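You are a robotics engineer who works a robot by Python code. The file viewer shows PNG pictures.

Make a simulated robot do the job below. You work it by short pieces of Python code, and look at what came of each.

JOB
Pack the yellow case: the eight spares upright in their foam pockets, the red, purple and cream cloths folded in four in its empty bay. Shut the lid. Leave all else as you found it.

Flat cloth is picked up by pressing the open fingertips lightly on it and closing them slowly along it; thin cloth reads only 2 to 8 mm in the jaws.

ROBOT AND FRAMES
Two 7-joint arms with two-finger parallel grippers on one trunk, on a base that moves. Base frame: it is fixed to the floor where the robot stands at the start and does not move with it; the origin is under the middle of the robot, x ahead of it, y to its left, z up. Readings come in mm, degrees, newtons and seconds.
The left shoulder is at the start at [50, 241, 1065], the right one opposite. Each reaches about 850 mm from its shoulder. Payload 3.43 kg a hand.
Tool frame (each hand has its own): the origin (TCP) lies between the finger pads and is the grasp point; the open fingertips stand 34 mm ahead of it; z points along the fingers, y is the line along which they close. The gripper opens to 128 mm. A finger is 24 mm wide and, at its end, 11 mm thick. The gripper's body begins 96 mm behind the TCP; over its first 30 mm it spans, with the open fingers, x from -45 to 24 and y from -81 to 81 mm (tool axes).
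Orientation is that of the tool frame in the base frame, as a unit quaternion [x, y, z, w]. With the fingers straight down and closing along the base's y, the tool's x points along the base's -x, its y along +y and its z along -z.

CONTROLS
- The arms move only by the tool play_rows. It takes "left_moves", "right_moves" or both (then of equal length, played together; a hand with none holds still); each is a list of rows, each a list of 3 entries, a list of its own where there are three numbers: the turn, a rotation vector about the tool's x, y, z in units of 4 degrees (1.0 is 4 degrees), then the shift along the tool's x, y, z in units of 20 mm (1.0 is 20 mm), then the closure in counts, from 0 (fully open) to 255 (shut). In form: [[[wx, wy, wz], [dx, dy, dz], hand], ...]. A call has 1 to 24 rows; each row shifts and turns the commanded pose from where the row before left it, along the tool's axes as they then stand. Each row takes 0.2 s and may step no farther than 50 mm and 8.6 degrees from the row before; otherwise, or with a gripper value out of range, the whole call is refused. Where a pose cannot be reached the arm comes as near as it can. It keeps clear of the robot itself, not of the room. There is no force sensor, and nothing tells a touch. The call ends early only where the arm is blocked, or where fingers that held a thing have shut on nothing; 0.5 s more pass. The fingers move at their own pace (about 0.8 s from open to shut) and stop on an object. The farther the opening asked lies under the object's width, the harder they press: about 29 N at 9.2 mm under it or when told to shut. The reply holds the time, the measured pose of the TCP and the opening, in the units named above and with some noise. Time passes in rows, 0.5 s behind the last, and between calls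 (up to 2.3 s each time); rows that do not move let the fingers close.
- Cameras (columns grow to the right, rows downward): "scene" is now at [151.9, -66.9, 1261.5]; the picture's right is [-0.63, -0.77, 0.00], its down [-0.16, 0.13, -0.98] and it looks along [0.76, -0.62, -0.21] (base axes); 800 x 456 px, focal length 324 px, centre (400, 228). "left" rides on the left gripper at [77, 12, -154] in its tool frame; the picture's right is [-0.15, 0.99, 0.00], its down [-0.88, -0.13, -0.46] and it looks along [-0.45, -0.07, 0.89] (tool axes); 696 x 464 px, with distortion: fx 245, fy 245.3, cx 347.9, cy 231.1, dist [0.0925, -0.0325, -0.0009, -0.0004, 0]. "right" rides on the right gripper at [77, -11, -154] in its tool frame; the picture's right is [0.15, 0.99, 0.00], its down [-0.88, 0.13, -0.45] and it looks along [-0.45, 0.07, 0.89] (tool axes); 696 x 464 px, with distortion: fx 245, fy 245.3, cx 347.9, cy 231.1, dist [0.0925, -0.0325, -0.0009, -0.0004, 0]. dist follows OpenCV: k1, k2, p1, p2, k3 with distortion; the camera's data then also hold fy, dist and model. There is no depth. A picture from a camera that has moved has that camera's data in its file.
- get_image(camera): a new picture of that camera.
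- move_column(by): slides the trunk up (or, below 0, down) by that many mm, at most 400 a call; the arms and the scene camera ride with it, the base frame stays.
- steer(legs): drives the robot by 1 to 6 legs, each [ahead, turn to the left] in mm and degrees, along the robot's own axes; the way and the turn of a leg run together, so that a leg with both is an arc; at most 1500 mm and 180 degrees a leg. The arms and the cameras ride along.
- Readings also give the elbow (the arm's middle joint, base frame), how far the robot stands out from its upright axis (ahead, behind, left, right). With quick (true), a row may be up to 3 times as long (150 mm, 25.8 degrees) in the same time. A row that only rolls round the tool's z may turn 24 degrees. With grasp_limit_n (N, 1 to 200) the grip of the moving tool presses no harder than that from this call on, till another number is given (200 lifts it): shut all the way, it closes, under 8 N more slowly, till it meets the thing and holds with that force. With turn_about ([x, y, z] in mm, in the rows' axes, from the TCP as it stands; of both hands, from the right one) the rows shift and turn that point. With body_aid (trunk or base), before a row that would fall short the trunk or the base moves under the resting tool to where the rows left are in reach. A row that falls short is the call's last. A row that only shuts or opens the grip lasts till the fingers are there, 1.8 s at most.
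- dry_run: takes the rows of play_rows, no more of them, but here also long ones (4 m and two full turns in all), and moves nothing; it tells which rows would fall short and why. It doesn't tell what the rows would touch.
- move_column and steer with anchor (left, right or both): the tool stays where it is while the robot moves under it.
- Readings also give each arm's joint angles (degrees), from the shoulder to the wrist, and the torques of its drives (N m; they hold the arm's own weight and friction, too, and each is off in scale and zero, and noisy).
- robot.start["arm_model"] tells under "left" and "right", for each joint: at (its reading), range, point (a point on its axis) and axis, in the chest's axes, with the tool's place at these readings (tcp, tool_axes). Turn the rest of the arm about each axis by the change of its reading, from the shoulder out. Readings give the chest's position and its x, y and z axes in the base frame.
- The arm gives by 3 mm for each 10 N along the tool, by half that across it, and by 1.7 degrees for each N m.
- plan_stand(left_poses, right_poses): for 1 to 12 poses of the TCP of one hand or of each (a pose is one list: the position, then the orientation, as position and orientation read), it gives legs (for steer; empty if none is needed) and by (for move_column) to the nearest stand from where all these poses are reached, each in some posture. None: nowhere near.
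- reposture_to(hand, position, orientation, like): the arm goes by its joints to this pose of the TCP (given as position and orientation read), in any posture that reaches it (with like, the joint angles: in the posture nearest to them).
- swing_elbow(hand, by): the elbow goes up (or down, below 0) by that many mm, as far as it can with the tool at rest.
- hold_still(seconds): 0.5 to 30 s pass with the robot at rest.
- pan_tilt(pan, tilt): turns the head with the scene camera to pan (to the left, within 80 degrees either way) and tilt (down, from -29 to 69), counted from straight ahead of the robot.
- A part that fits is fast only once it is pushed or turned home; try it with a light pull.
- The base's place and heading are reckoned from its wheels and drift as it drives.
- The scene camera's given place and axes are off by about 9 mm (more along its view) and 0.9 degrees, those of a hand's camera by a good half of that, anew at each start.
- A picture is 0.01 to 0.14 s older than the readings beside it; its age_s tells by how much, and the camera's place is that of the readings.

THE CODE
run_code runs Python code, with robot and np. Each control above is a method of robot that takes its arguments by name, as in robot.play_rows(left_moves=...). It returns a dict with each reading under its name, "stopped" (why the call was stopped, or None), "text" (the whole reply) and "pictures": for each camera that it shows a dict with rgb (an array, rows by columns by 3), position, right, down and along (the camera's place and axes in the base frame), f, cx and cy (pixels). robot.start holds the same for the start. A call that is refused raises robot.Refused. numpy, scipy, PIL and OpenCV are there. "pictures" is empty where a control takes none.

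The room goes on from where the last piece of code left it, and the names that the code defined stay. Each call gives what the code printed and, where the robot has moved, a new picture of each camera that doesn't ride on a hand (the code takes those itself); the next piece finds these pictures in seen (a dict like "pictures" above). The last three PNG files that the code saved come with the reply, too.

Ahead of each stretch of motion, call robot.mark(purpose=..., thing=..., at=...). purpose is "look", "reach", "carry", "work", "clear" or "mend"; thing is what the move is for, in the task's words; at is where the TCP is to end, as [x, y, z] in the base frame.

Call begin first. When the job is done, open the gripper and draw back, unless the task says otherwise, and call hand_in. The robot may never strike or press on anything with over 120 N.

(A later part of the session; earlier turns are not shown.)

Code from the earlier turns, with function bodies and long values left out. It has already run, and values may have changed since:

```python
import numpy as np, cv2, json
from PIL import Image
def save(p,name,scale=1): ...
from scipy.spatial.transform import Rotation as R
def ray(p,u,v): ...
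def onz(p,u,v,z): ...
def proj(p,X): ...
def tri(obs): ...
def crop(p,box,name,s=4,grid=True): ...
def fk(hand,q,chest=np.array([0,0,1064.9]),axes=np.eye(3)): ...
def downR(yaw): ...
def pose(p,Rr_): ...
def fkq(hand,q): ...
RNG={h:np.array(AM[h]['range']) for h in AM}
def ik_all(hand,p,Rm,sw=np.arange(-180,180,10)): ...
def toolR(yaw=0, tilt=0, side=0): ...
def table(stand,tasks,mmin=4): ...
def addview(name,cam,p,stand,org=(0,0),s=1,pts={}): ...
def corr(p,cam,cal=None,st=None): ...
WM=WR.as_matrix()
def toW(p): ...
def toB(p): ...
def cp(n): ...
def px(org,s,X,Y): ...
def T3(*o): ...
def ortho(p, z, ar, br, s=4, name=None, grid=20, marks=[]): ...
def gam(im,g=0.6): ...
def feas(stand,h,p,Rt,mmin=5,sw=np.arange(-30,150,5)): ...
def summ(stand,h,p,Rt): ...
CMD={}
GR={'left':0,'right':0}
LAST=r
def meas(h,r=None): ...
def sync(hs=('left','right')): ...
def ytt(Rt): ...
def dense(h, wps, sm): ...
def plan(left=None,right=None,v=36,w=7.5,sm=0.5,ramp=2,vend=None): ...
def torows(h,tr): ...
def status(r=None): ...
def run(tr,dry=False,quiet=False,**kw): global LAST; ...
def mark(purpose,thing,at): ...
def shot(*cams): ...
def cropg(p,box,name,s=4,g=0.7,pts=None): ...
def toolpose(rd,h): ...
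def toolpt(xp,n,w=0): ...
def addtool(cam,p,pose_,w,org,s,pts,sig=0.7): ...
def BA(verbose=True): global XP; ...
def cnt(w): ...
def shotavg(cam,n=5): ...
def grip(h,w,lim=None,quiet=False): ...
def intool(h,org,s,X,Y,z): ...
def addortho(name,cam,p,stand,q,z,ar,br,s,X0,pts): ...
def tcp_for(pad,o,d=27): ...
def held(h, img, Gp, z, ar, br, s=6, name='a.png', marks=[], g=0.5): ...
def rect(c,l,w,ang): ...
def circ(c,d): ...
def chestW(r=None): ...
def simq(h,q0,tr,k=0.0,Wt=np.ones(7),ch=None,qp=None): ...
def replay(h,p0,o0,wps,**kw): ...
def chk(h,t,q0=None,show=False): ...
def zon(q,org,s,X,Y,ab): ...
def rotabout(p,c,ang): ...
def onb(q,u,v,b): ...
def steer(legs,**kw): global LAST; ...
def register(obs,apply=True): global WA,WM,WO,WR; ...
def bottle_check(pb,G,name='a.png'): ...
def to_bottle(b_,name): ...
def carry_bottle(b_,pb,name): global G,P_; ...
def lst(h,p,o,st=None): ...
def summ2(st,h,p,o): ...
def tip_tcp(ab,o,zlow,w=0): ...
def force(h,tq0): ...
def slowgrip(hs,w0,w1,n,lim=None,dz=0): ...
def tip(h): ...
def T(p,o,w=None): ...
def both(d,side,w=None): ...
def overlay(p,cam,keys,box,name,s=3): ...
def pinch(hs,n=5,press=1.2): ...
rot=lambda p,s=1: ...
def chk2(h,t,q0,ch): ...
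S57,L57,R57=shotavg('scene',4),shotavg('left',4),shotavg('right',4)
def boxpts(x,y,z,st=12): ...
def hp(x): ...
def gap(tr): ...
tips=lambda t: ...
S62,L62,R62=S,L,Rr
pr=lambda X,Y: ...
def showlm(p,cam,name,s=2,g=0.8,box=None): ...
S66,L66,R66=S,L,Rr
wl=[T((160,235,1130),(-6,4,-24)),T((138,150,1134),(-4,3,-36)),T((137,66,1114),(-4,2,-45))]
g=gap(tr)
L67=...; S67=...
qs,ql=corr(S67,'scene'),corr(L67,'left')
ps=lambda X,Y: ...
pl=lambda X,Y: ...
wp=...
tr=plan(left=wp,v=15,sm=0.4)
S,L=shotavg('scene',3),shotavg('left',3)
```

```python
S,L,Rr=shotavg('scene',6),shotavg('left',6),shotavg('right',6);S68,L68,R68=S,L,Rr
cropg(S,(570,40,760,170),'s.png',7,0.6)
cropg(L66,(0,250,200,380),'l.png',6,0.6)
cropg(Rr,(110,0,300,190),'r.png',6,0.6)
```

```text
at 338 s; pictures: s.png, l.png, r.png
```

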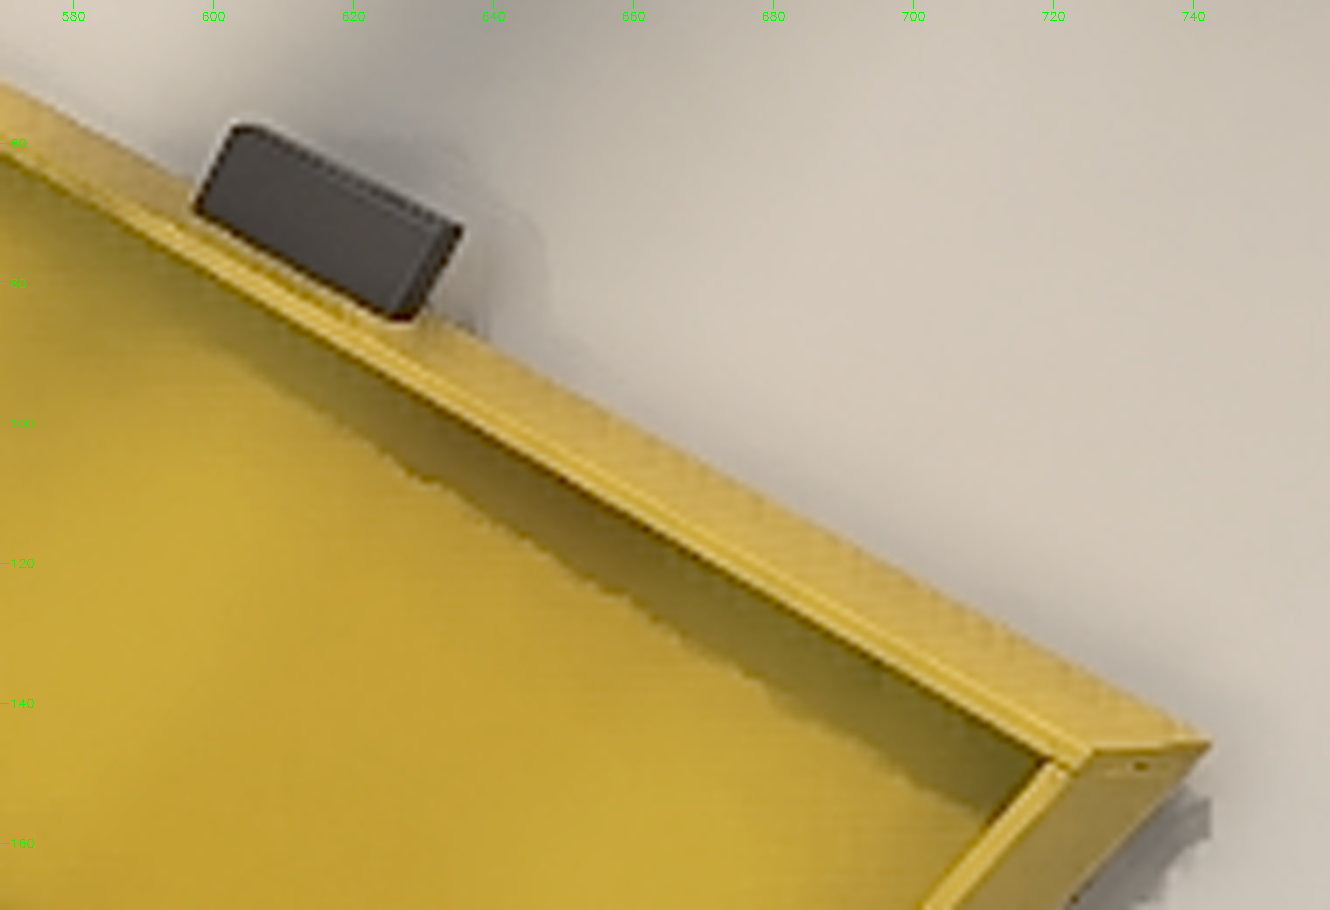

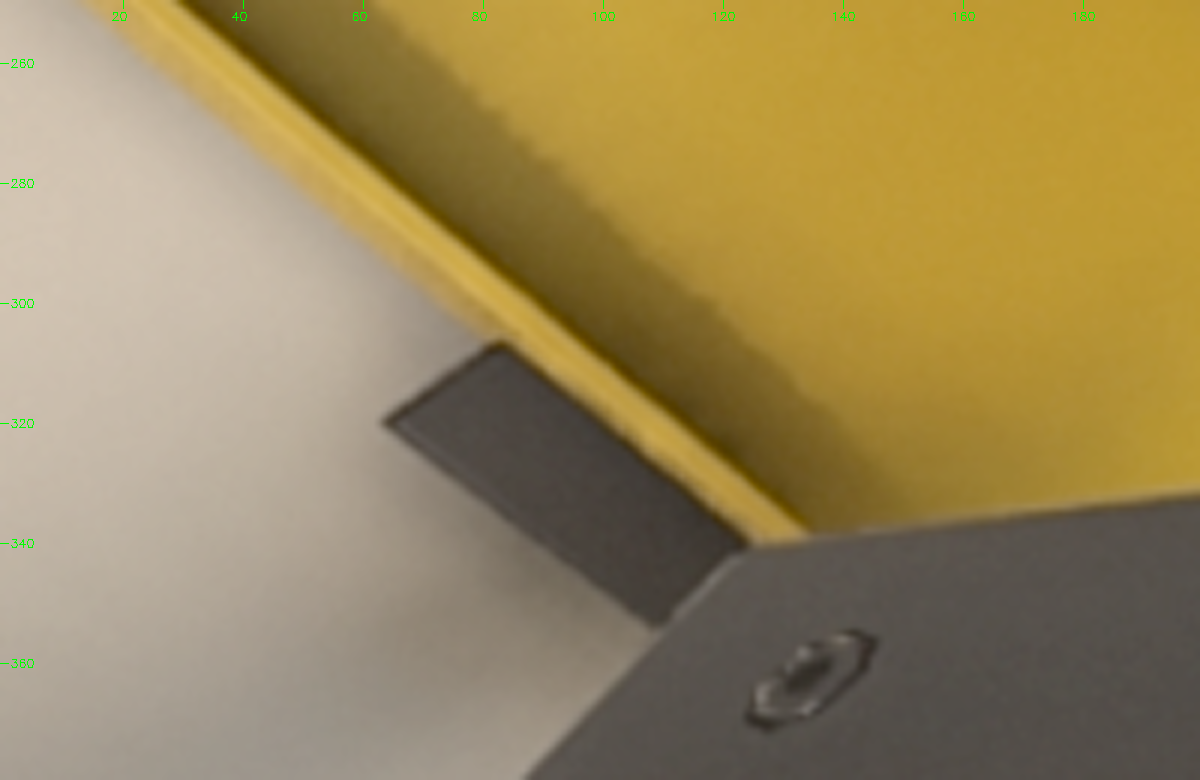

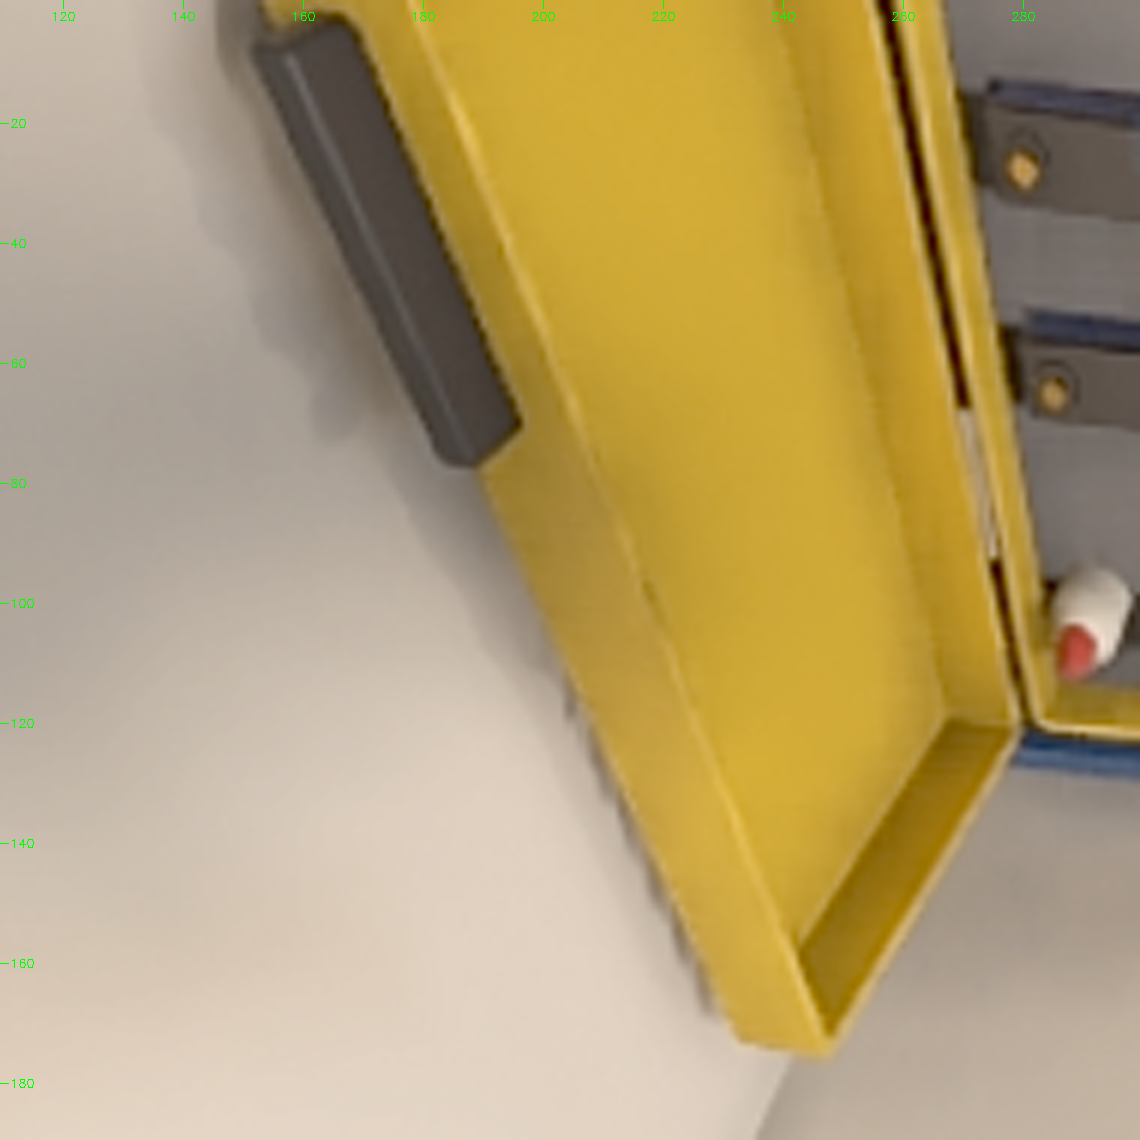

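```python
qs,ql,qr=corr(S68,'scene'),corr(L66,'left'),corr(R68,'right')
ps=lambda X,Y:(qs,*px((570,40),7,X,Y));pl=lambda X,Y:(ql,*px((0,250),6,X,Y));pr=lambda X,Y:(qr,*px((110,0),6,X,Y))
print('tab near base',T3(ps(388,321),pl(505,340),pr(350,15)))
print('tab near top',T3(ps(438,232),pl(392,425),pr(283,50)))
print('tab near top back',T3(ps(465,226),pr(252,47)))
print('tab far base',T3(ps(192,210),pr(522,425)))
print('tab far top',T3(ps(231,126),pl(657,630),pr(476,468)))
print('tab far top back',T3(ps(258,123),pr(440,465)))
q67=corr(L67,'left');p7=lambda X,Y:(q67,*px((180,60),3,X,Y))
print('lid near top inner',T3(ps(1092,752),p7(27,135)),'outer',T3(ps(1213,742),p7(8,152)))
qs2=corr(S67,'scene');p5=lambda X,Y:(qs2,*px((440,100),5,X,Y))
print('lid near hinge corner',T3(p5(955,765),p7(568,55)),'case NR',T3(p5(927,773),p7(590,50)))
def onA(q,u,v,a):
    o,d=ray(q,u,v);o=toW(o);d=WM.T@d;return (o+d*(a-o[0])/d[0]).round(1)
print('lid far top inner',onA(*pr(833,1057),416),'outer',onA(*pr(738,1040),416),'far hinge',onA(*pr(1022,725),416),'case',onA(*pr(1035,730),416))
print('near outer hinge',onA(*p5(1030,750),43),onA(*p5(955,765),43),onA(*ps(1092,752),43),onA(*ps(1213,742),43))
```

```text
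tab near base (array([ 200.1,   -9.6, 1178.6]), [0.4, 0.7, 0.9])
tab near top (array([ 200.7,  -12. , 1195.3]), [0.6, 0.6, 0.4])
tab near top back (array([ 201. ,  -17.4, 1195.1]), [0.6, 0.6])
tab far base (array([ 259.4,   -9.6, 1178.2]), [0.5, 0.5])
tab far top (array([ 258.4,  -10.6, 1196. ]), [0.8, 1.0, 1.0])
tab far top back (array([ 260.5,  -18.5, 1194.4]), [0.4, 0.4])
lid near top inner (array([  41.7,   -0. , 1178. ]), [0.6, 0.6]) outer (array([  41.7,  -24.9, 1176.4]), [0.1, 0.1])
lid near hinge corner (array([  42.1,   16.8, 1011.7]), [0.3, 0.3]) case NR (array([  42.6,   24.7, 1009.9]), [0.4, 0.4])
lid far top inner [ 416.     5.4 1180.3] outer [ 416.   -21.7 1177.8] far hinge [ 416.    20.9 1012.7] case [ 416.    25.8 1014.7]
near outer hinge [  43.   -11.5 1008.9] [  43.    14.6 1010.1] [  43.    -2.4 1177.5] [  43.   -27.6 1175.2]
at 338 s; pictures: none, as the robot has not moved
```

```python
AXL=np.array([19.3,1008.3]);TH0=95.6
LID=np.array([[150,2],[170.5,2],[171,12],[189,12],[189,19],[171,19],[170.5,27.5],[150,27.5]])
def lidpose(th,phi,tl=28,d=12,slack=5,a=228,back=0,e=0,g=None):
    psi=np.radians(phi-th);w=np.array([np.cos(psi),np.sin(psi)]);c=np.array([-w[1],w[0]])
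    top=max(LID[3]@w,LID[4]@w);lev=min(LID[3]@w,LID[4]@w)-d+0.0
    P=np.vstack([np.linspace(LID[i],LID[i+1],20) for i in range(7)]);m=P@w>lev-2
    lo,hi=(P[m]@c).min(),(P[m]@c).max()
    Q=(lev+back)*w+((lo+hi)/2+e)*c;t=np.radians(th)
    bz=AXL+Q[0]*np.array([np.cos(t),np.sin(t)])+Q[1]*np.array([-np.sin(t),np.cos(t)])
    Rt=R.from_euler('x',phi-90,degrees=True)*toolR(0,tl,0);M=Rt.as_matrix()
    corner=np.array([a,bz[0],bz[1]]);tp=corner-9*M[:,0]-1.5*M[:,2]
    return (tp-34*M[:,2],tuple(ytt(Rt)),hi-lo+slack if g is None else g)
ths=[95.6,88,80,70,60,50,40,30,20,10,0]
def phis(th,p0=60,p1=36): return p1+(p0-p1)*th/95.6
for tl in (20,30,40):
    W=[lidpose(t,phis(t),tl,d=10) for t in ths]
    pre=lidpose(95.6,60,tl,d=10,back=60)
    t=plan(right=[pre,W[0]]+W[1:],v=20)['right'];print(tl);q=chk('right',t)
    pts=np.vstack([hp(x) for x in t]);print('min b of hand model',pts[:,1].min().round(),'min z',pts[:,2].min().round())
for t,w in zip(ths,W): print(t,w[0].round(1),np.round(w[1]),round(w[2],1))
s=simq('right',LAST['right_joint angles'],plan(right=[lidpose(95.6,60,30,d=10,back=60)]+[lidpose(t,phis(t),30,d=10) for t in ths],v=25)['right']);print(s.round().astype(int))
```

```text
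20
right 30 rows; end q [ 101.   -5. -117.   70. -114.  103. -129.] margins [43. 18. 30. 34. 50. 12. 11.] elbow b min -9.0 z min 1282.0 end [ -22.  173. 1282.] err 0.0
min b of hand model -33.0 min z 998.0
30
right 31 rows; end q [ 102.    1. -117.   85. -122.  101. -122.] margins [43. 24. 30. 35. 42. 14. 15.] elbow b min -43.0 z min 1289.0 end [ -26.  142. 1289.] err 0.0
min b of hand model -35.0 min z 997.0
40
right 31 rows; end q [ 102.    7. -118.   97. -133.  100. -118.] margins [43. 30. 29. 36. 31. 15. 15.] elbow b min -71.0 z min 1285.0 end [ -31.  112. 1285.] err 0.0
min b of hand model -36.0 min z 997.0
95.6 [ 212.1    6.  1207.2] [ 23.  34. -37.] 34.0
88 [ 212.1   30.1 1210.5] [ 24.  33. -39.] 31.1
80 [ 212.1   56.2 1210.1] [ 25.  32. -41.] 28.9
70 [ 212.1   84.1 1207.7] [ 26.  31. -44.] 15.7
60 [ 212.1  115.2 1196.6] [ 28.  30. -47.] 13.8
50 [ 212.1  144.2 1180.1] [ 29.  29. -49.] 12.3
40 [ 212.1  169.3 1158.4] [ 30.  28. -52.] 13.3
30 [ 212.1  190.2 1132.6] [ 31.  26. -54.] 14.9
20 [ 212.1  203.2 1107.3] [ 32.  25. -56.] 26.1
10 [ 212.1  213.9 1076.6] [ 33.  24. -59.] 29.0
0 [ 212.1  218.7 1045.1] [ 34.  22. -61.] 32.9
[[ 127    9  -87   38  -86   99 -157  -91  109 1418    0]
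 [ 126   12  -88   43  -87   98 -157  -94   94 1414    0]
 [ 126   16  -90   50  -89   98 -156  -99   73 1409    0]
 [ 125   20  -91   56  -91   97 -156 -104   55 1403    0]
 [ 125   24  -93   62  -93   96 -156 -110   37 1397    0]
 [ 124   27  -95   68  -95   95 -156 -117   21 1390    0]
 [ 124   30  -97   74  -98   94 -156 -125    6 1384    0]
 [ 123   34  -99   79 -101   93 -156 -134   -9 1377    0]
 [ 123   37 -100   84 -105   91 -156 -142  -22 1369    0]
 [ 121   39 -102   87 -107   89 -155 -147  -33 1359    0]
 [ 120   41 -103   89 -108   87 -154 -151  -41 1349    0]
 [ 119   41 -103   90 -109   87 -152 -148  -40 1348    0]
 [ 119   38 -104   91 -110   89 -149 -137  -28 1353    0]
 [ 119   34 -104   92 -111   91 -146 -125  -14 1358    0]
 [ 119   30 -105   92 -111   93 -143 -113    2 1361    0]
 [ 118   27 -105   93 -112   95 -140 -101   19 1362    0]
 [ 117   23 -106   93 -113   96 -137  -88   35 1361    0]
 [ 116   19 -107   92 -114   98 -134  -77   53 1357    0]
 [ 114   16 -108   92 -115   99 -132  -65   70 1351    0]
 [ 112   12 -109   91 -116   99 -129  -55   86 1342    0]
 [ 110    9 -111   90 -117  100 -127  -46  102 1331    0]
 [ 108    6 -113   88 -119  101 -125  -38  117 1319    0]
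 [ 105    3 -115   87 -121  101 -124  -31  130 1305    0]
 [ 103    2 -117   85 -122  101 -123  -28  138 1294    0]
 [ 102    1 -117   85 -122  101 -122  -26  142 1289    0]]
at 338 s; pictures: none, as the robot has not moved
```

```python
c,A=chestW();ST=(c[0],c[1],np.degrees(np.arctan2(A[1,0],A[0,0])))
def lst2(h,p,o):
    sol=feas(ST,h,p,toolR(*o),mmin=0,sw=np.arange(90,200,10));print(h,np.round(p),np.round(o))
    for s in sol:
        if s[2][5]>0: print('    ',s[0],s[2].round(),'elb',s[1].round(),'mg',round(s[3]))
lst2('right',CMD['right'][0],ytt(CMD['right'][1]))
for tl in (12,22):
    for th in (95.6,50,0):
        w=lidpose(th,phis(th),tl,d=10);print('tilt',tl,'th',th);lst2('right',w[0],w[1])
```

```text
right [ 253.  185. 1385.] [-4. 28.  0.]
     90 [ 126.    7.  -83.   34.  -90.  100. -158.] elb [ -87.  119. 1415.] mg 14
     100 [ 129.    8.  -93.   34.  -80.   97. -158.] elb [ -95.  120. 1424.] mg 14
     110 [ 132.    7. -103.   34.  -71.   94. -159.] elb [-102.  123. 1434.] mg 13
     120 [ 135.    6. -113.   34.  -61.   92. -160.] elb [-109.  128. 1443.] mg 12
     130 [ 137.    5. -123.   34.  -52.   89. -162.] elb [-115.  135. 1450.] mg 10
     140 [ 140.    3. -132.   34.  -42.   87. -164.] elb [-121.  144. 1457.] mg 8
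     150 [ 141.    1. -142.   34.  -32.   85. -166.] elb [-125.  154. 1463.] mg 5
tilt 12 th 95.6
right [ 229.    8. 1210.] [  6.  10. -31.]
     90 [ 109.   27.  -89.   62. -113.  106. -166.] elb [ -86.   14. 1322.] mg 6
     100 [ 114.   27. -100.   62. -104.  101. -165.] elb [ -93.   17. 1345.] mg 7
     110 [ 120.   25. -111.   62.  -95.   95. -164.] elb [-100.   24. 1367.] mg 8
     120 [ 125.   23. -122.   62.  -87.   90. -164.] elb [-106.   35. 1388.] mg 8
     130 [ 129.   20. -132.   62.  -78.   85. -164.] elb [-111.   50. 1407.] mg 8
     140 [ 133.   17. -142.   62.  -70.   80. -166.] elb [-115.   68. 1423.] mg 5
tilt 12 th 50
right [ 229.  147. 1183.] [  8.   9. -42.]
     100 [ 107.    9.  -94.   65. -115.  113. -150.] elb [ -43.  101. 1319.] mg 2
     110 [ 112.    9. -103.   65. -106.  108. -148.] elb [ -50.  106. 1343.] mg 7
     120 [ 117.    7. -113.   65.  -97.  103. -147.] elb [ -57.  116. 1365.] mg 12
     130 [ 122.    5. -121.   65.  -89.   97. -146.] elb [ -65.  129. 1386.] mg 18
     140 [ 126.    1. -130.   65.  -81.   92. -147.] elb [ -74.  146. 1403.] mg 17
     150 [ 130.   -2. -139.   65.  -72.   86. -148.] elb [ -82.  165. 1418.] mg 8
     160 [ 133.   -6. -147.   65.  -64.   81. -150.] elb [ -89.  187. 1428.] mg 0
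tilt 12 th 0
right [ 229.  222. 1047.] [ 10.   7. -55.]
     100 [  90.   -7. -101.   56. -129.  114. -140.] elb [ -18.  187. 1228.] mg 1
     110 [  95.   -8. -109.   56. -119.  110. -138.] elb [ -18.  193. 1249.] mg 5
     120 [  99.  -10. -118.   56. -109.  105. -135.] elb [ -21.  202. 1268.] mg 10
     130 [ 103.  -13. -126.   56. -100.  101. -134.] elb [ -24.  214. 1286.] mg 10
     140 [ 107.  -16. -134.   56.  -91.   96. -134.] elb [ -29.  228. 1301.] mg 7
     150 [ 110.  -19. -142.   56.  -83.   91. -134.] elb [ -35.  245. 1314.] mg 4
tilt 22 th 95.6
right [ 223.    8. 1210.] [ 11.  19. -32.]
     90 [ 109.   37.  -89.   79. -114.   99. -160.] elb [-117.  -26. 1317.] mg 12
     100 [ 117.   36. -102.   79. -106.   93. -158.] elb [-127.  -21. 1346.] mg 14
     100 [ -63.  144.   78.   79. -106.   93. -158.] elb [-127.  -21. 1346.] mg 3
     110 [ 124.   34. -114.   79.  -98.   87. -157.] elb [-136.  -12. 1374.] mg 15
     110 [ -56.  146.   66.   79.  -98.   87. -157.] elb [-136.  -12. 1374.] mg 1
     120 [ 131.   31. -125.   79.  -91.   80. -156.] elb [-143.    2. 1400.] mg 16
     130 [ 136.   27. -135.   79.  -83.   74. -157.] elb [-149.   21. 1424.] mg 12
     140 [ 141.   22. -145.   79.  -75.   67. -158.] elb [-153.   44. 1445.] mg 2
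tilt 22 th 50
right [ 223.  146. 1183.] [ 15.  16. -44.]
     90 [ 101.   17.  -84.   81. -127.  114. -148.] elb [ -50.   61. 1290.] mg 1
     100 [ 108.   17.  -94.   81. -118.  109. -144.] elb [ -58.   62. 1321.] mg 6
     110 [ 114.   16. -104.   81. -110.  103. -141.] elb [ -67.   68. 1351.] mg 12
     120 [ 121.   14. -113.   81. -102.   96. -139.] elb [ -77.   80. 1379.] mg 19
     130 [ 126.   11. -122.   81.  -94.   90. -138.] elb [ -87.   96. 1404.] mg 25
     140 [ 132.    7. -130.   81.  -87.   83. -138.] elb [ -97.  117. 1426.] mg 17
     150 [ 136.    3. -138.   81.  -79.   77. -139.] elb [-107.  141. 1444.] mg 9
     160 [ 140.   -2. -146.   81.  -71.   70. -141.] elb [-117.  169. 1457.] mg 1
tilt 22 th 0
right [ 223.  221. 1047.] [ 18.  13. -56.]
     110 [  97.   -1. -110.   73. -124.  107. -130.] elb [ -20.  155. 1259.] mg 8
     120 [ 102.   -4. -118.   73. -115.  102. -127.] elb [ -23.  167. 1285.] mg 13
     130 [ 107.   -7. -125.   73. -107.   97. -125.] elb [ -28.  183. 1308.] mg 16
     140 [ 112.  -10. -133.   73.  -99.   91. -124.] elb [ -34.  203. 1329.] mg 13
     150 [ 116.  -15. -140.   73.  -91.   85. -123.] elb [ -43.  225. 1345.] mg 7
     160 [ 119.  -19. -147.   73.  -83.   78. -123.] elb [ -53.  249. 1358.] mg 0
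at 338 s; pictures: none, as the robot has not moved
```

```python
def lidpose(th,phi,tl=10,yw=0,d=10,slack=5,a=230,back=0,e=0,g=None):
    psi=np.radians(phi-th);w=np.array([np.cos(psi),np.sin(psi)]);c=np.array([-w[1],w[0]])
    lev=min(LID[3]@w,LID[4]@w)-d
    P=np.vstack([np.linspace(LID[i],LID[i+1],20) for i in range(7)]);m=P@w>lev-2
    lo,hi=(P[m]@c).min(),(P[m]@c).max()
    Q=(lev+back)*w+((lo+hi)/2+e)*c;t=np.radians(th)
    bz=AXL+Q[0]*np.array([np.cos(t),np.sin(t)])+Q[1]*np.array([-np.sin(t),np.cos(t)])
    Rt=R.from_euler('x',phi-90,degrees=True)*toolR(0,tl,0)*R.from_euler('z',-yw,degrees=True);M=Rt.as_matrix()
    wv=np.array([0,np.cos(np.radians(phi)),np.sin(np.radians(phi))])
    tp=np.array([a,bz[0],bz[1]])+wv*9*abs(np.sin(np.radians(tl)))
    return (tp-34*M[:,2],tuple(ytt(Rt)),(hi-lo+slack+22*abs(np.sin(np.radians(yw)))) if g is None else g)
q0=np.array(LAST['right_joint angles'],float)
for p0 in (60,55,50):
  for tl0 in (2,6,10):
    for yw0 in (0,-10):
        f=lambda th,**k:lidpose(th,phis(th,p0,40),tl=tl0+(18-tl0)*(1-th/95.6),yw=yw0*th/95.6,**k)
        t=plan(right=[f(95.6,back=60)]+[f(x) for x in ths],v=25)['right'];s=simq('right',q0,t)
        mg=np.minimum(s[:,:7]-RNG['right'][:,0],RNG['right'][:,1]-s[:,:7]).min(0)
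        print(p0,tl0,yw0,'mg',mg.round(),'elb b',s[:,8].min().round(),'err',s[:,10].max().round(1))
```

```text
60 2 0 mg [43. 21. 32. 27. 52.  6. -4.] elb b 66.0 err 0.0
60 2 -10 mg [43. 20. 31. 31. 53.  6.  6.] elb b 67.0 err 0.0
60 6 0 mg [43. 21. 32. 33. 53.  8.  1.] elb b 45.0 err 0.0
60 6 -10 mg [43. 20. 31. 33. 53.  8. 11.] elb b 45.0 err 0.0
60 10 0 mg [43. 20. 32. 33. 53. 10.  5.] elb b 27.0 err 0.0
60 10 -10 mg [43. 20. 31. 34. 53. 10. 15.] elb b 27.0 err 0.0
55 2 0 mg [43. 21. 32. 30. 52.  6. -1.] elb b 70.0 err 0.0
55 2 -10 mg [43. 20. 31. 33. 53.  6.  9.] elb b 70.0 err 0.0
55 6 0 mg [43. 21. 32. 33. 53.  8.  4.] elb b 50.0 err 0.0
55 6 -10 mg [43. 20. 31. 33. 53.  8. 14.] elb b 50.0 err 0.0
55 10 0 mg [43. 20. 32. 33. 53. 10.  8.] elb b 33.0 err 0.0
55 10 -10 mg [43. 20. 31. 34. 53. 10. 15.] elb b 33.0 err 0.0
50 2 0 mg [43. 21. 32. 31. 52.  6.  3.] elb b 75.0 err 0.0
50 2 -10 mg [43. 20. 31. 33. 53.  6. 13.] elb b 75.0 err 0.0
50 6 0 mg [43. 21. 32. 33. 53.  7.  7.] elb b 56.0 err 0.0
50 6 -10 mg [43. 20. 31. 34. 53.  8. 15.] elb b 56.0 err 0.0
50 10 0 mg [43. 20. 32. 33. 53.  9. 10.] elb b 39.0 err 0.0
50 10 -10 mg [43. 20. 31. 34. 53.  9. 15.] elb b 39.0 err 0.0
at 338 s; pictures: none, as the robot has not moved
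```

```python
def LP(th,**k):
    kk=dict(tl=np.interp(th,[0,50,70,95.6],[25,20,12,2]),yw=np.interp(th,[0,60,95.6],[0,0,-8]),d=9,slack=5,a=234);kk.update(k)
    return lidpose(th,phis(th,56,42),**kk)
pre=LP(95.6,back=42)
t=plan(right=[pre]+[LP(x) for x in ths],v=25)['right'];s=simq('right',q0,t);print(s[::2].round().astype(int));chk('right',t)
pts=np.vstack([hp(x) for x in t]);print('min b',pts[:,1].min().round(),pre)
wl=[T((138,160,1048),(0,3,-22),22),T((140,260,1105),(0,6,-14),30),T((130,430,1130),(0,8,-6),60),T((110,560,1130),(0,10,0),90)]
p0_,o0_=CMD['right'][0].copy(),tuple(ytt(CMD['right'][1]))
wr=[(p0_,o0_),(p0_,o0_),(p0_+[-8,-55,-40],(-5,17,-14),33),pre]
sv=CMD['left'],GR['left'];CMD['left']=(T((138,150,1013),(0,3,-22))[0],toolR(0,3,-22));GR['left']=cnt(22)
tr=plan(left=wl,right=wr,v=[14,32,36,28]);chk('left',tr['left']);chk('right',tr['right']);g=gap(tr);CMD['left'],GR['left']=sv
if g>35:
    mark('clear','cream cloth',wl[-1][0])
    run(plan(left=[T((138,150,1013),(0,3,-22),22)],v=4,ramp=0),quiet=True)
    t1=plan(left=wl[:2],v=[14,30],ramp=1)
    run(t1)
    S,L=shotavg('scene',3),shotavg('left',3);S69,L69=S,L
    cropg(S,(440,130,660,300),'s.png',6,0.8)
    cropg(L,(60,60,400,330),'l.png',4,0.8)
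```

```text
[[ 127    8  -88   35  -86   99 -158  -90  117 1418    0]
 [ 125    9  -91   36  -88  102 -159  -85  113 1410    0]
 [ 123    9  -96   36  -92  105 -160  -78  109 1399    0]
 [ 120    9 -100   37  -95  107 -162  -70  105 1385    0]
 [ 117   10 -105   38  -98  108 -165  -62  101 1368    0]
 [ 115   14 -107   43 -100  106 -163  -62   80 1353    0]
 [ 116   17 -107   55 -101  105 -157  -70   66 1357    0]
 [ 117   17 -106   68 -102  103 -151  -73   66 1364    0]
 [ 116   15 -106   77 -105  102 -143  -69   73 1362    0]
 [ 114   11 -108   80 -107  101 -137  -57   93 1351    0]
 [ 110    7 -110   81 -110  101 -131  -43  114 1333    0]
 [ 106    4 -113   81 -114   99 -126  -33  130 1309    0]
 [ 104    2 -115   81 -116   99 -124  -28  136 1296    0]]
right 25 rows; end q [ 104.    2. -115.   81. -116.   99. -124.] margins [43. 25. 32. 33. 48.  7.  7.] elbow b min 65.0 z min 1296.0 end [ -28.  136. 1296.] err 0.0
min b -32.0 (array([ 232.81341711,   32.46106581, 1241.6425679 ]), (np.float64(-5.543604692432833), np.float64(6.112213660170228), np.float64(-33.56393002374253)), np.float64(39.14259958543077))
left 18 rows; end q [ 134.   48. -110.  115.  -68.   88. -107.] margins [36. 14. 37. 29. 96. 27. 65.] elbow b min 538.0 z min 1299.0 end [ -40.  842. 1380.] err 0.0
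right 18 rows; end q [ 116.   10. -107.   38. -100.  108. -166.] margins [43. 22. 40. 16. 64.  7.  2.] elbow b min 100.0 z min 1361.0 end [ -59.  100. 1361.] err 0.0
hand gap [ 91.  87.  81.  77.  70.  60.  56.  72.  97. 123. 145. 168. 192. 213. 239. 266. 276. 280.]
left [ 136.1  269.4 1140.6] [  0.4   5.6 -14.1] err [-0.5  1.2  2.8] w 28.9 q [ 117    5 -102   76  -64   73 -102] elb [  33.  617. 1370.]
right [ 253.1  187.2 1386.6] [-4.2 28.2 -0.3] err [-0.1  1.8  1.6] w 29.2 q [ 127    8  -87   35  -86   99 -158] elb [ -90.  119. 1421.]
t 341.0 chest z 1231.6 stopped None
at 341 s; pictures: scene, s.png, l.png
```

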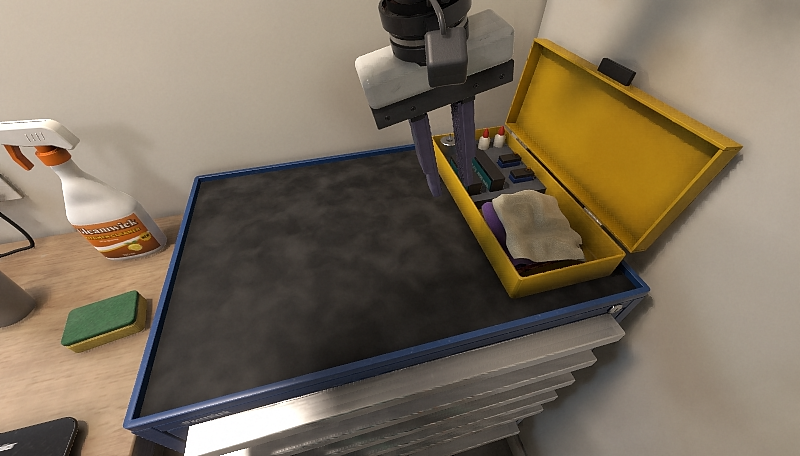

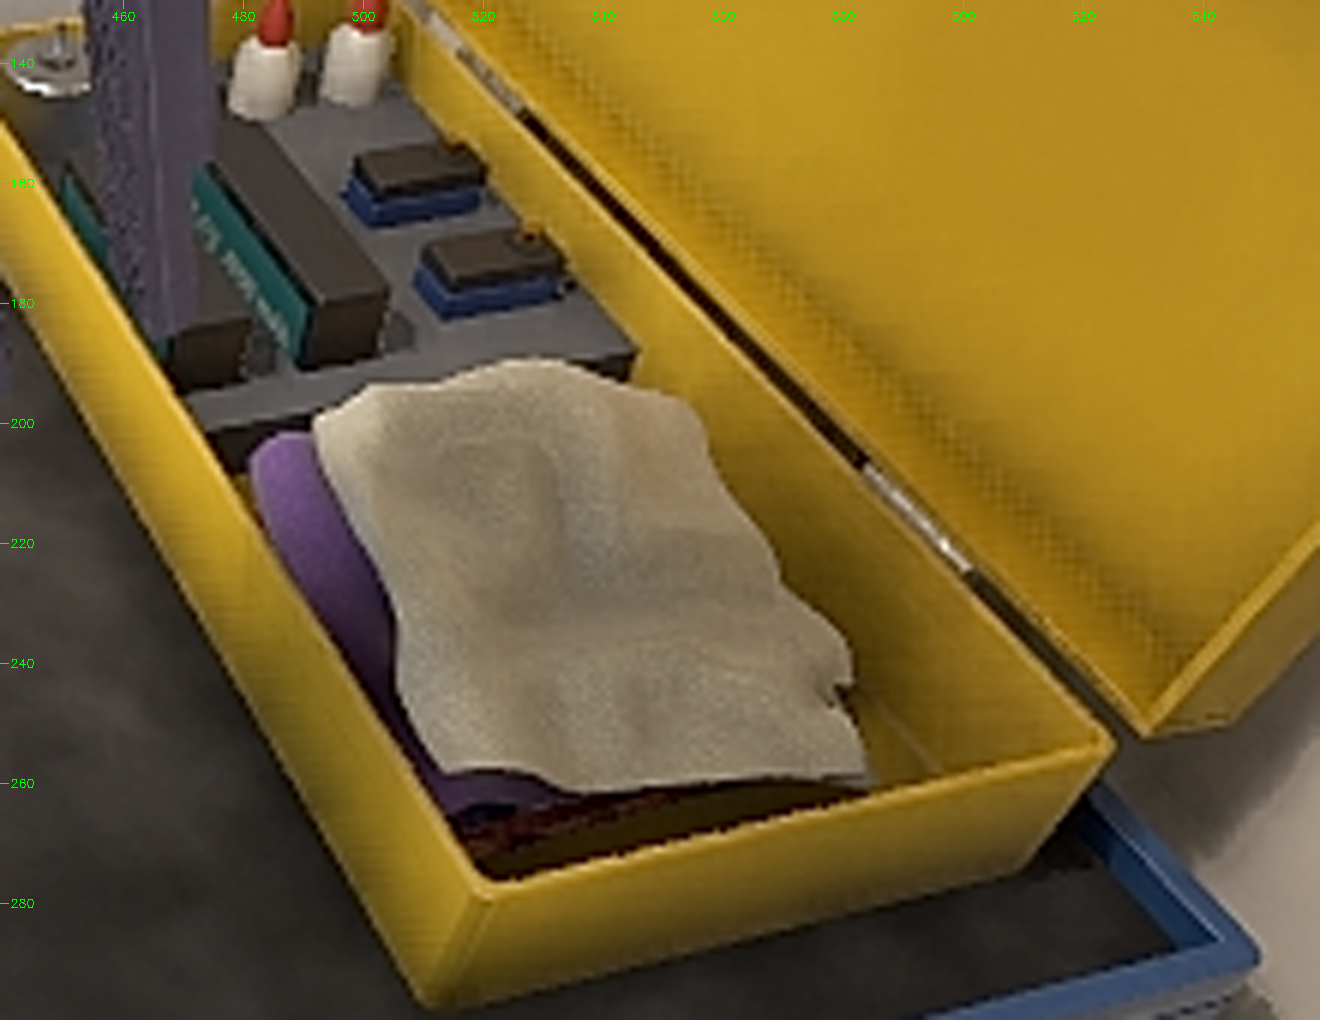

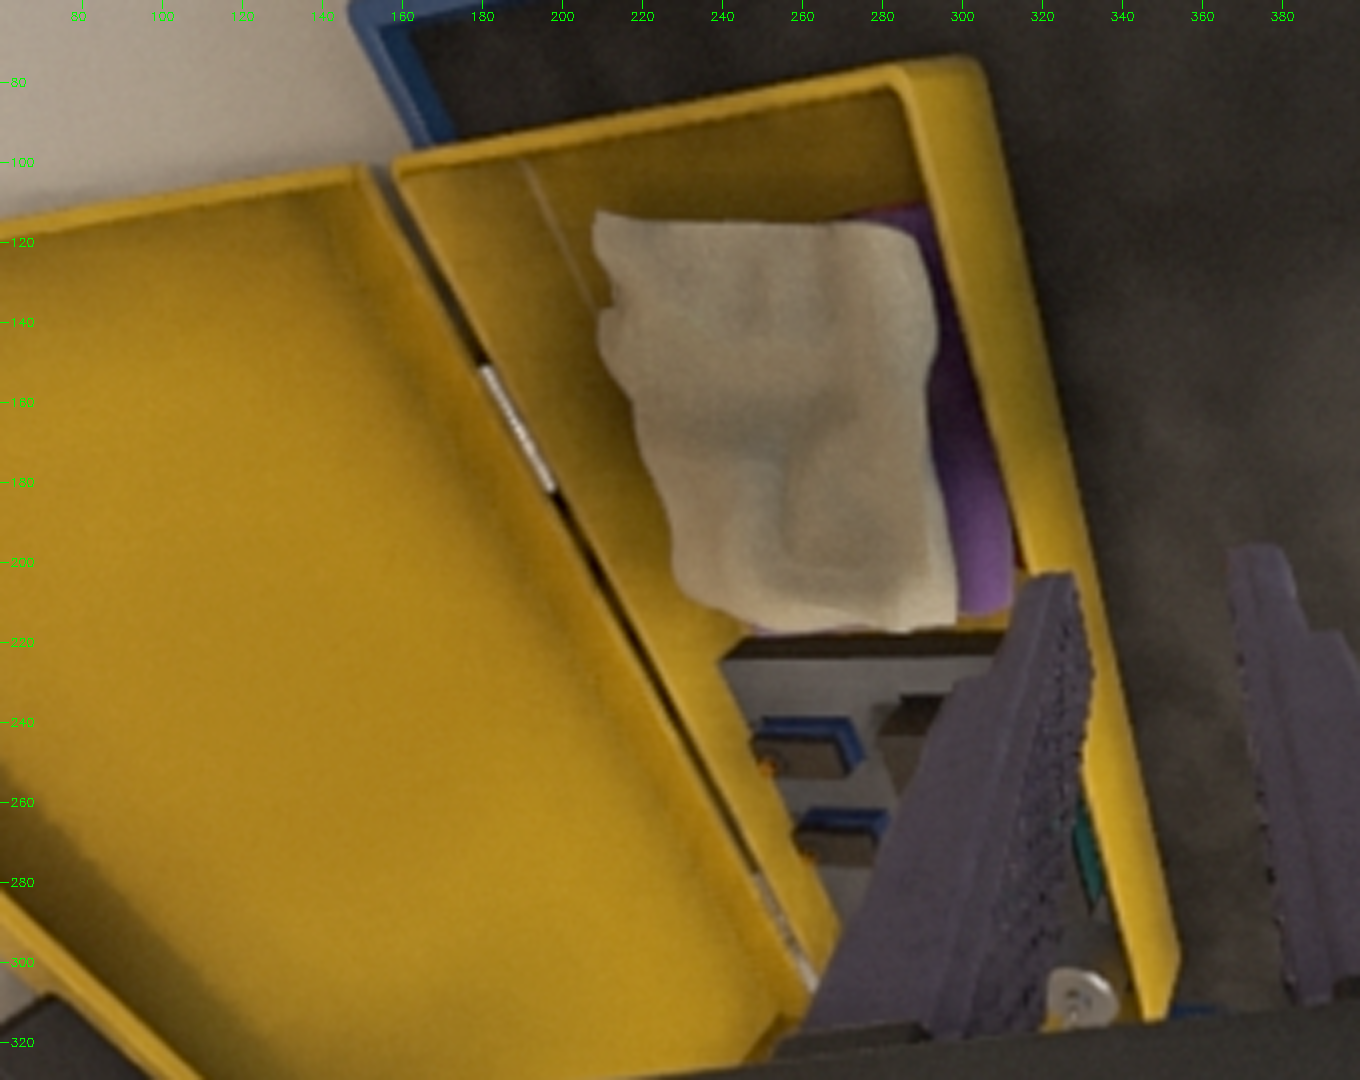

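```python
qs,ql=corr(S69,'scene'),corr(L69,'left')
ps=lambda X,Y:(qs,*px((440,130),6,X,Y));pl=lambda X,Y:(ql,*px((60,60),4,X,Y))
print('NR',T3(ps(868,780),pl(597,210)),'NL',T3(ps(440,768),pl(908,228)),'FL',T3(ps(312,420),pl(956,622)),'FR',T3(ps(700,405),pl(682,592)),'notch',T3(ps(828,693),pl(612,307)),'Lmid',T3(ps(396,690),pl(937,320)),'far bulge',T3(ps(530,360),pl(800,622)))
a=ortho(qs,1003,(30,250),(10,200),3.5);b=ortho(ql,1003,(30,250),(10,200),3.5)
Image.fromarray(gam(np.hstack([a,b]),0.8)).save('o.png')
```

```text
NR (array([ 63. ,  63.6, 985. ]), [0.4, 0.4]) NL (array([  75.7,  179.5, 1011.3]), [1.1, 1.1]) FL (array([ 194.9,  156.2, 1011.9]), [0.2, 0.2]) FR (array([190.4,  32.6, 993.3]), [0.7, 0.7]) notch (array([ 89.9,  55.6, 986.5]), [1.4, 1.4]) Lmid (array([  98.4,  180.6, 1013.5]), [0.2, 0.2]) far bulge (array([ 187. ,  102.1, 1025.5]), [3.4, 3.4])
at 341 s; pictures: o.png
```

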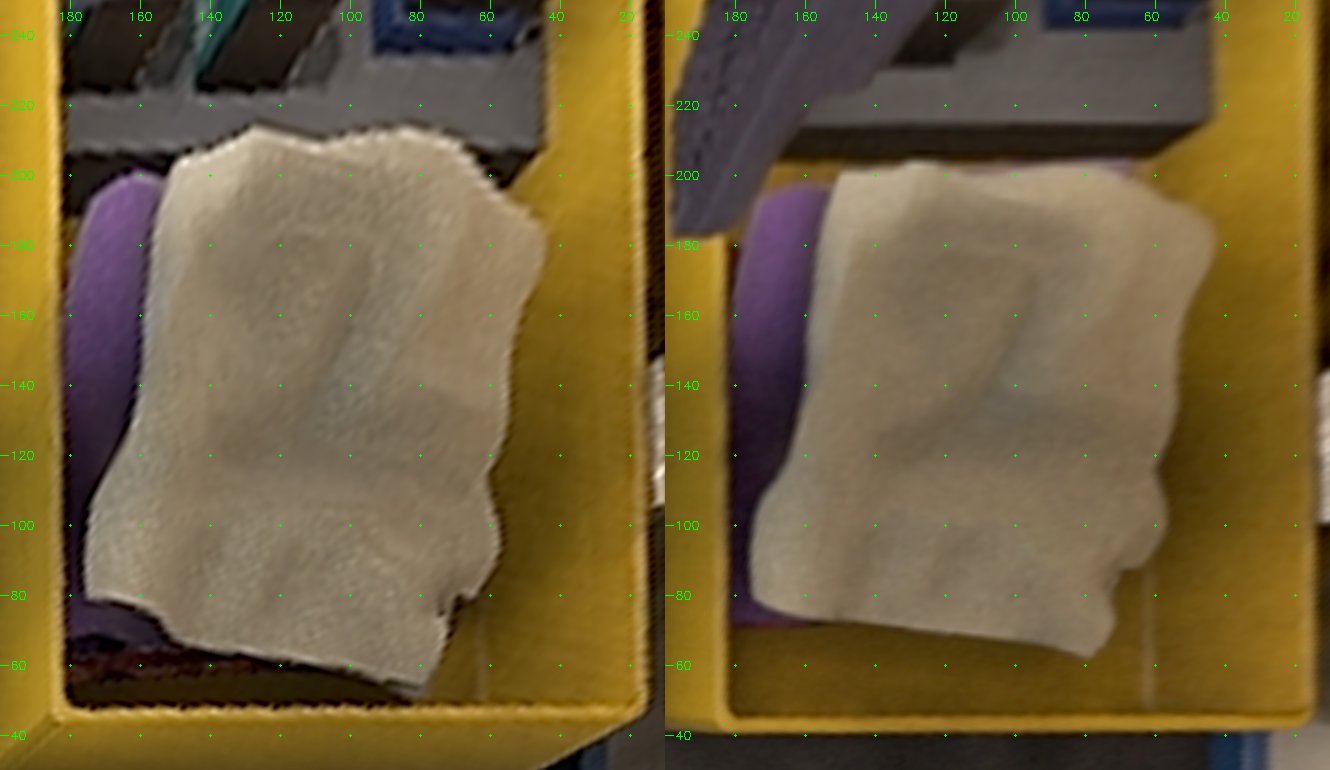

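```python
pre=LP(95.6,back=42,yw=-10,tl=4)
wl=[T((135,360,1120),(0,7,-9),45),T((125,470,1130),(0,9,-4),75),T((115,570,1130),(0,10,0),100)]
wr=[(p0_+[0,-3,0],(-7,27,-1)),(p0_+[-10,-65,-45],(-10,18,-16),34),pre]
tr=plan(left=wl,right=wr,v=[32,32,28]);chk('left',tr['left']);chk('right',tr['right']);g=gap(tr)
pts=np.vstack([hp(x) for x in tr['right']]);print('min b',pts[:,1].min().round(),'min z',pts[:,2].min().round())
if g>35:
    mark('reach','lid',LP(95.6)[0]);run(tr)
    S,L,Rr=shotavg('scene',3),shotavg('left',3),shotavg('right',3);S70,L70,R70=S,L,Rr
    cropg(S,(540,0,760,140),'s.png',6,0.7)
    cropg(Rr,(200,80,500,320),'r.png',4,0.7)
    cropg(L,(0,0,696,464),'l.png',2,0.8)
```

```text
left 14 rows; end q [ 133.   49. -110.  115.  -69.   89. -108.] margins [37. 29. 37. 29. 95. 26. 64.] elbow b min 623.0 z min 1372.0 end [ -42.  849. 1376.] err 0.0
right 14 rows; end q [ 117.   13. -106.   44. -100.  107. -161.] margins [43. 24. 41. 21. 64.  7.  9.] elbow b min 85.0 z min 1365.0 end [ -66.   85. 1365.] err 0.0
hand gap [ 59.  68.  85. 103. 127. 153. 175. 199. 218. 235. 256. 276. 282. 285.]
min b -16.0 min z 1193.0
left [ 107.2  571.1 1165.1] [0.3 9.7 0.1] err [-1.9  1.1  1.6] w 99.5 q [ 133   49 -109  115  -69   89 -108] elb [ -42.  849. 1375.]
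right [ 231.9   33.6 1245.3] [ -6.2   9.  -33.2] err [0.3 1.  3.4] w 40.3 q [ 117   13 -106   43 -100  107 -161] elb [ -66.   87. 1366.]
t 344.6 chest z 1232.3 stopped None
at 345 s; pictures: scene, s.png, r.png, l.png
```

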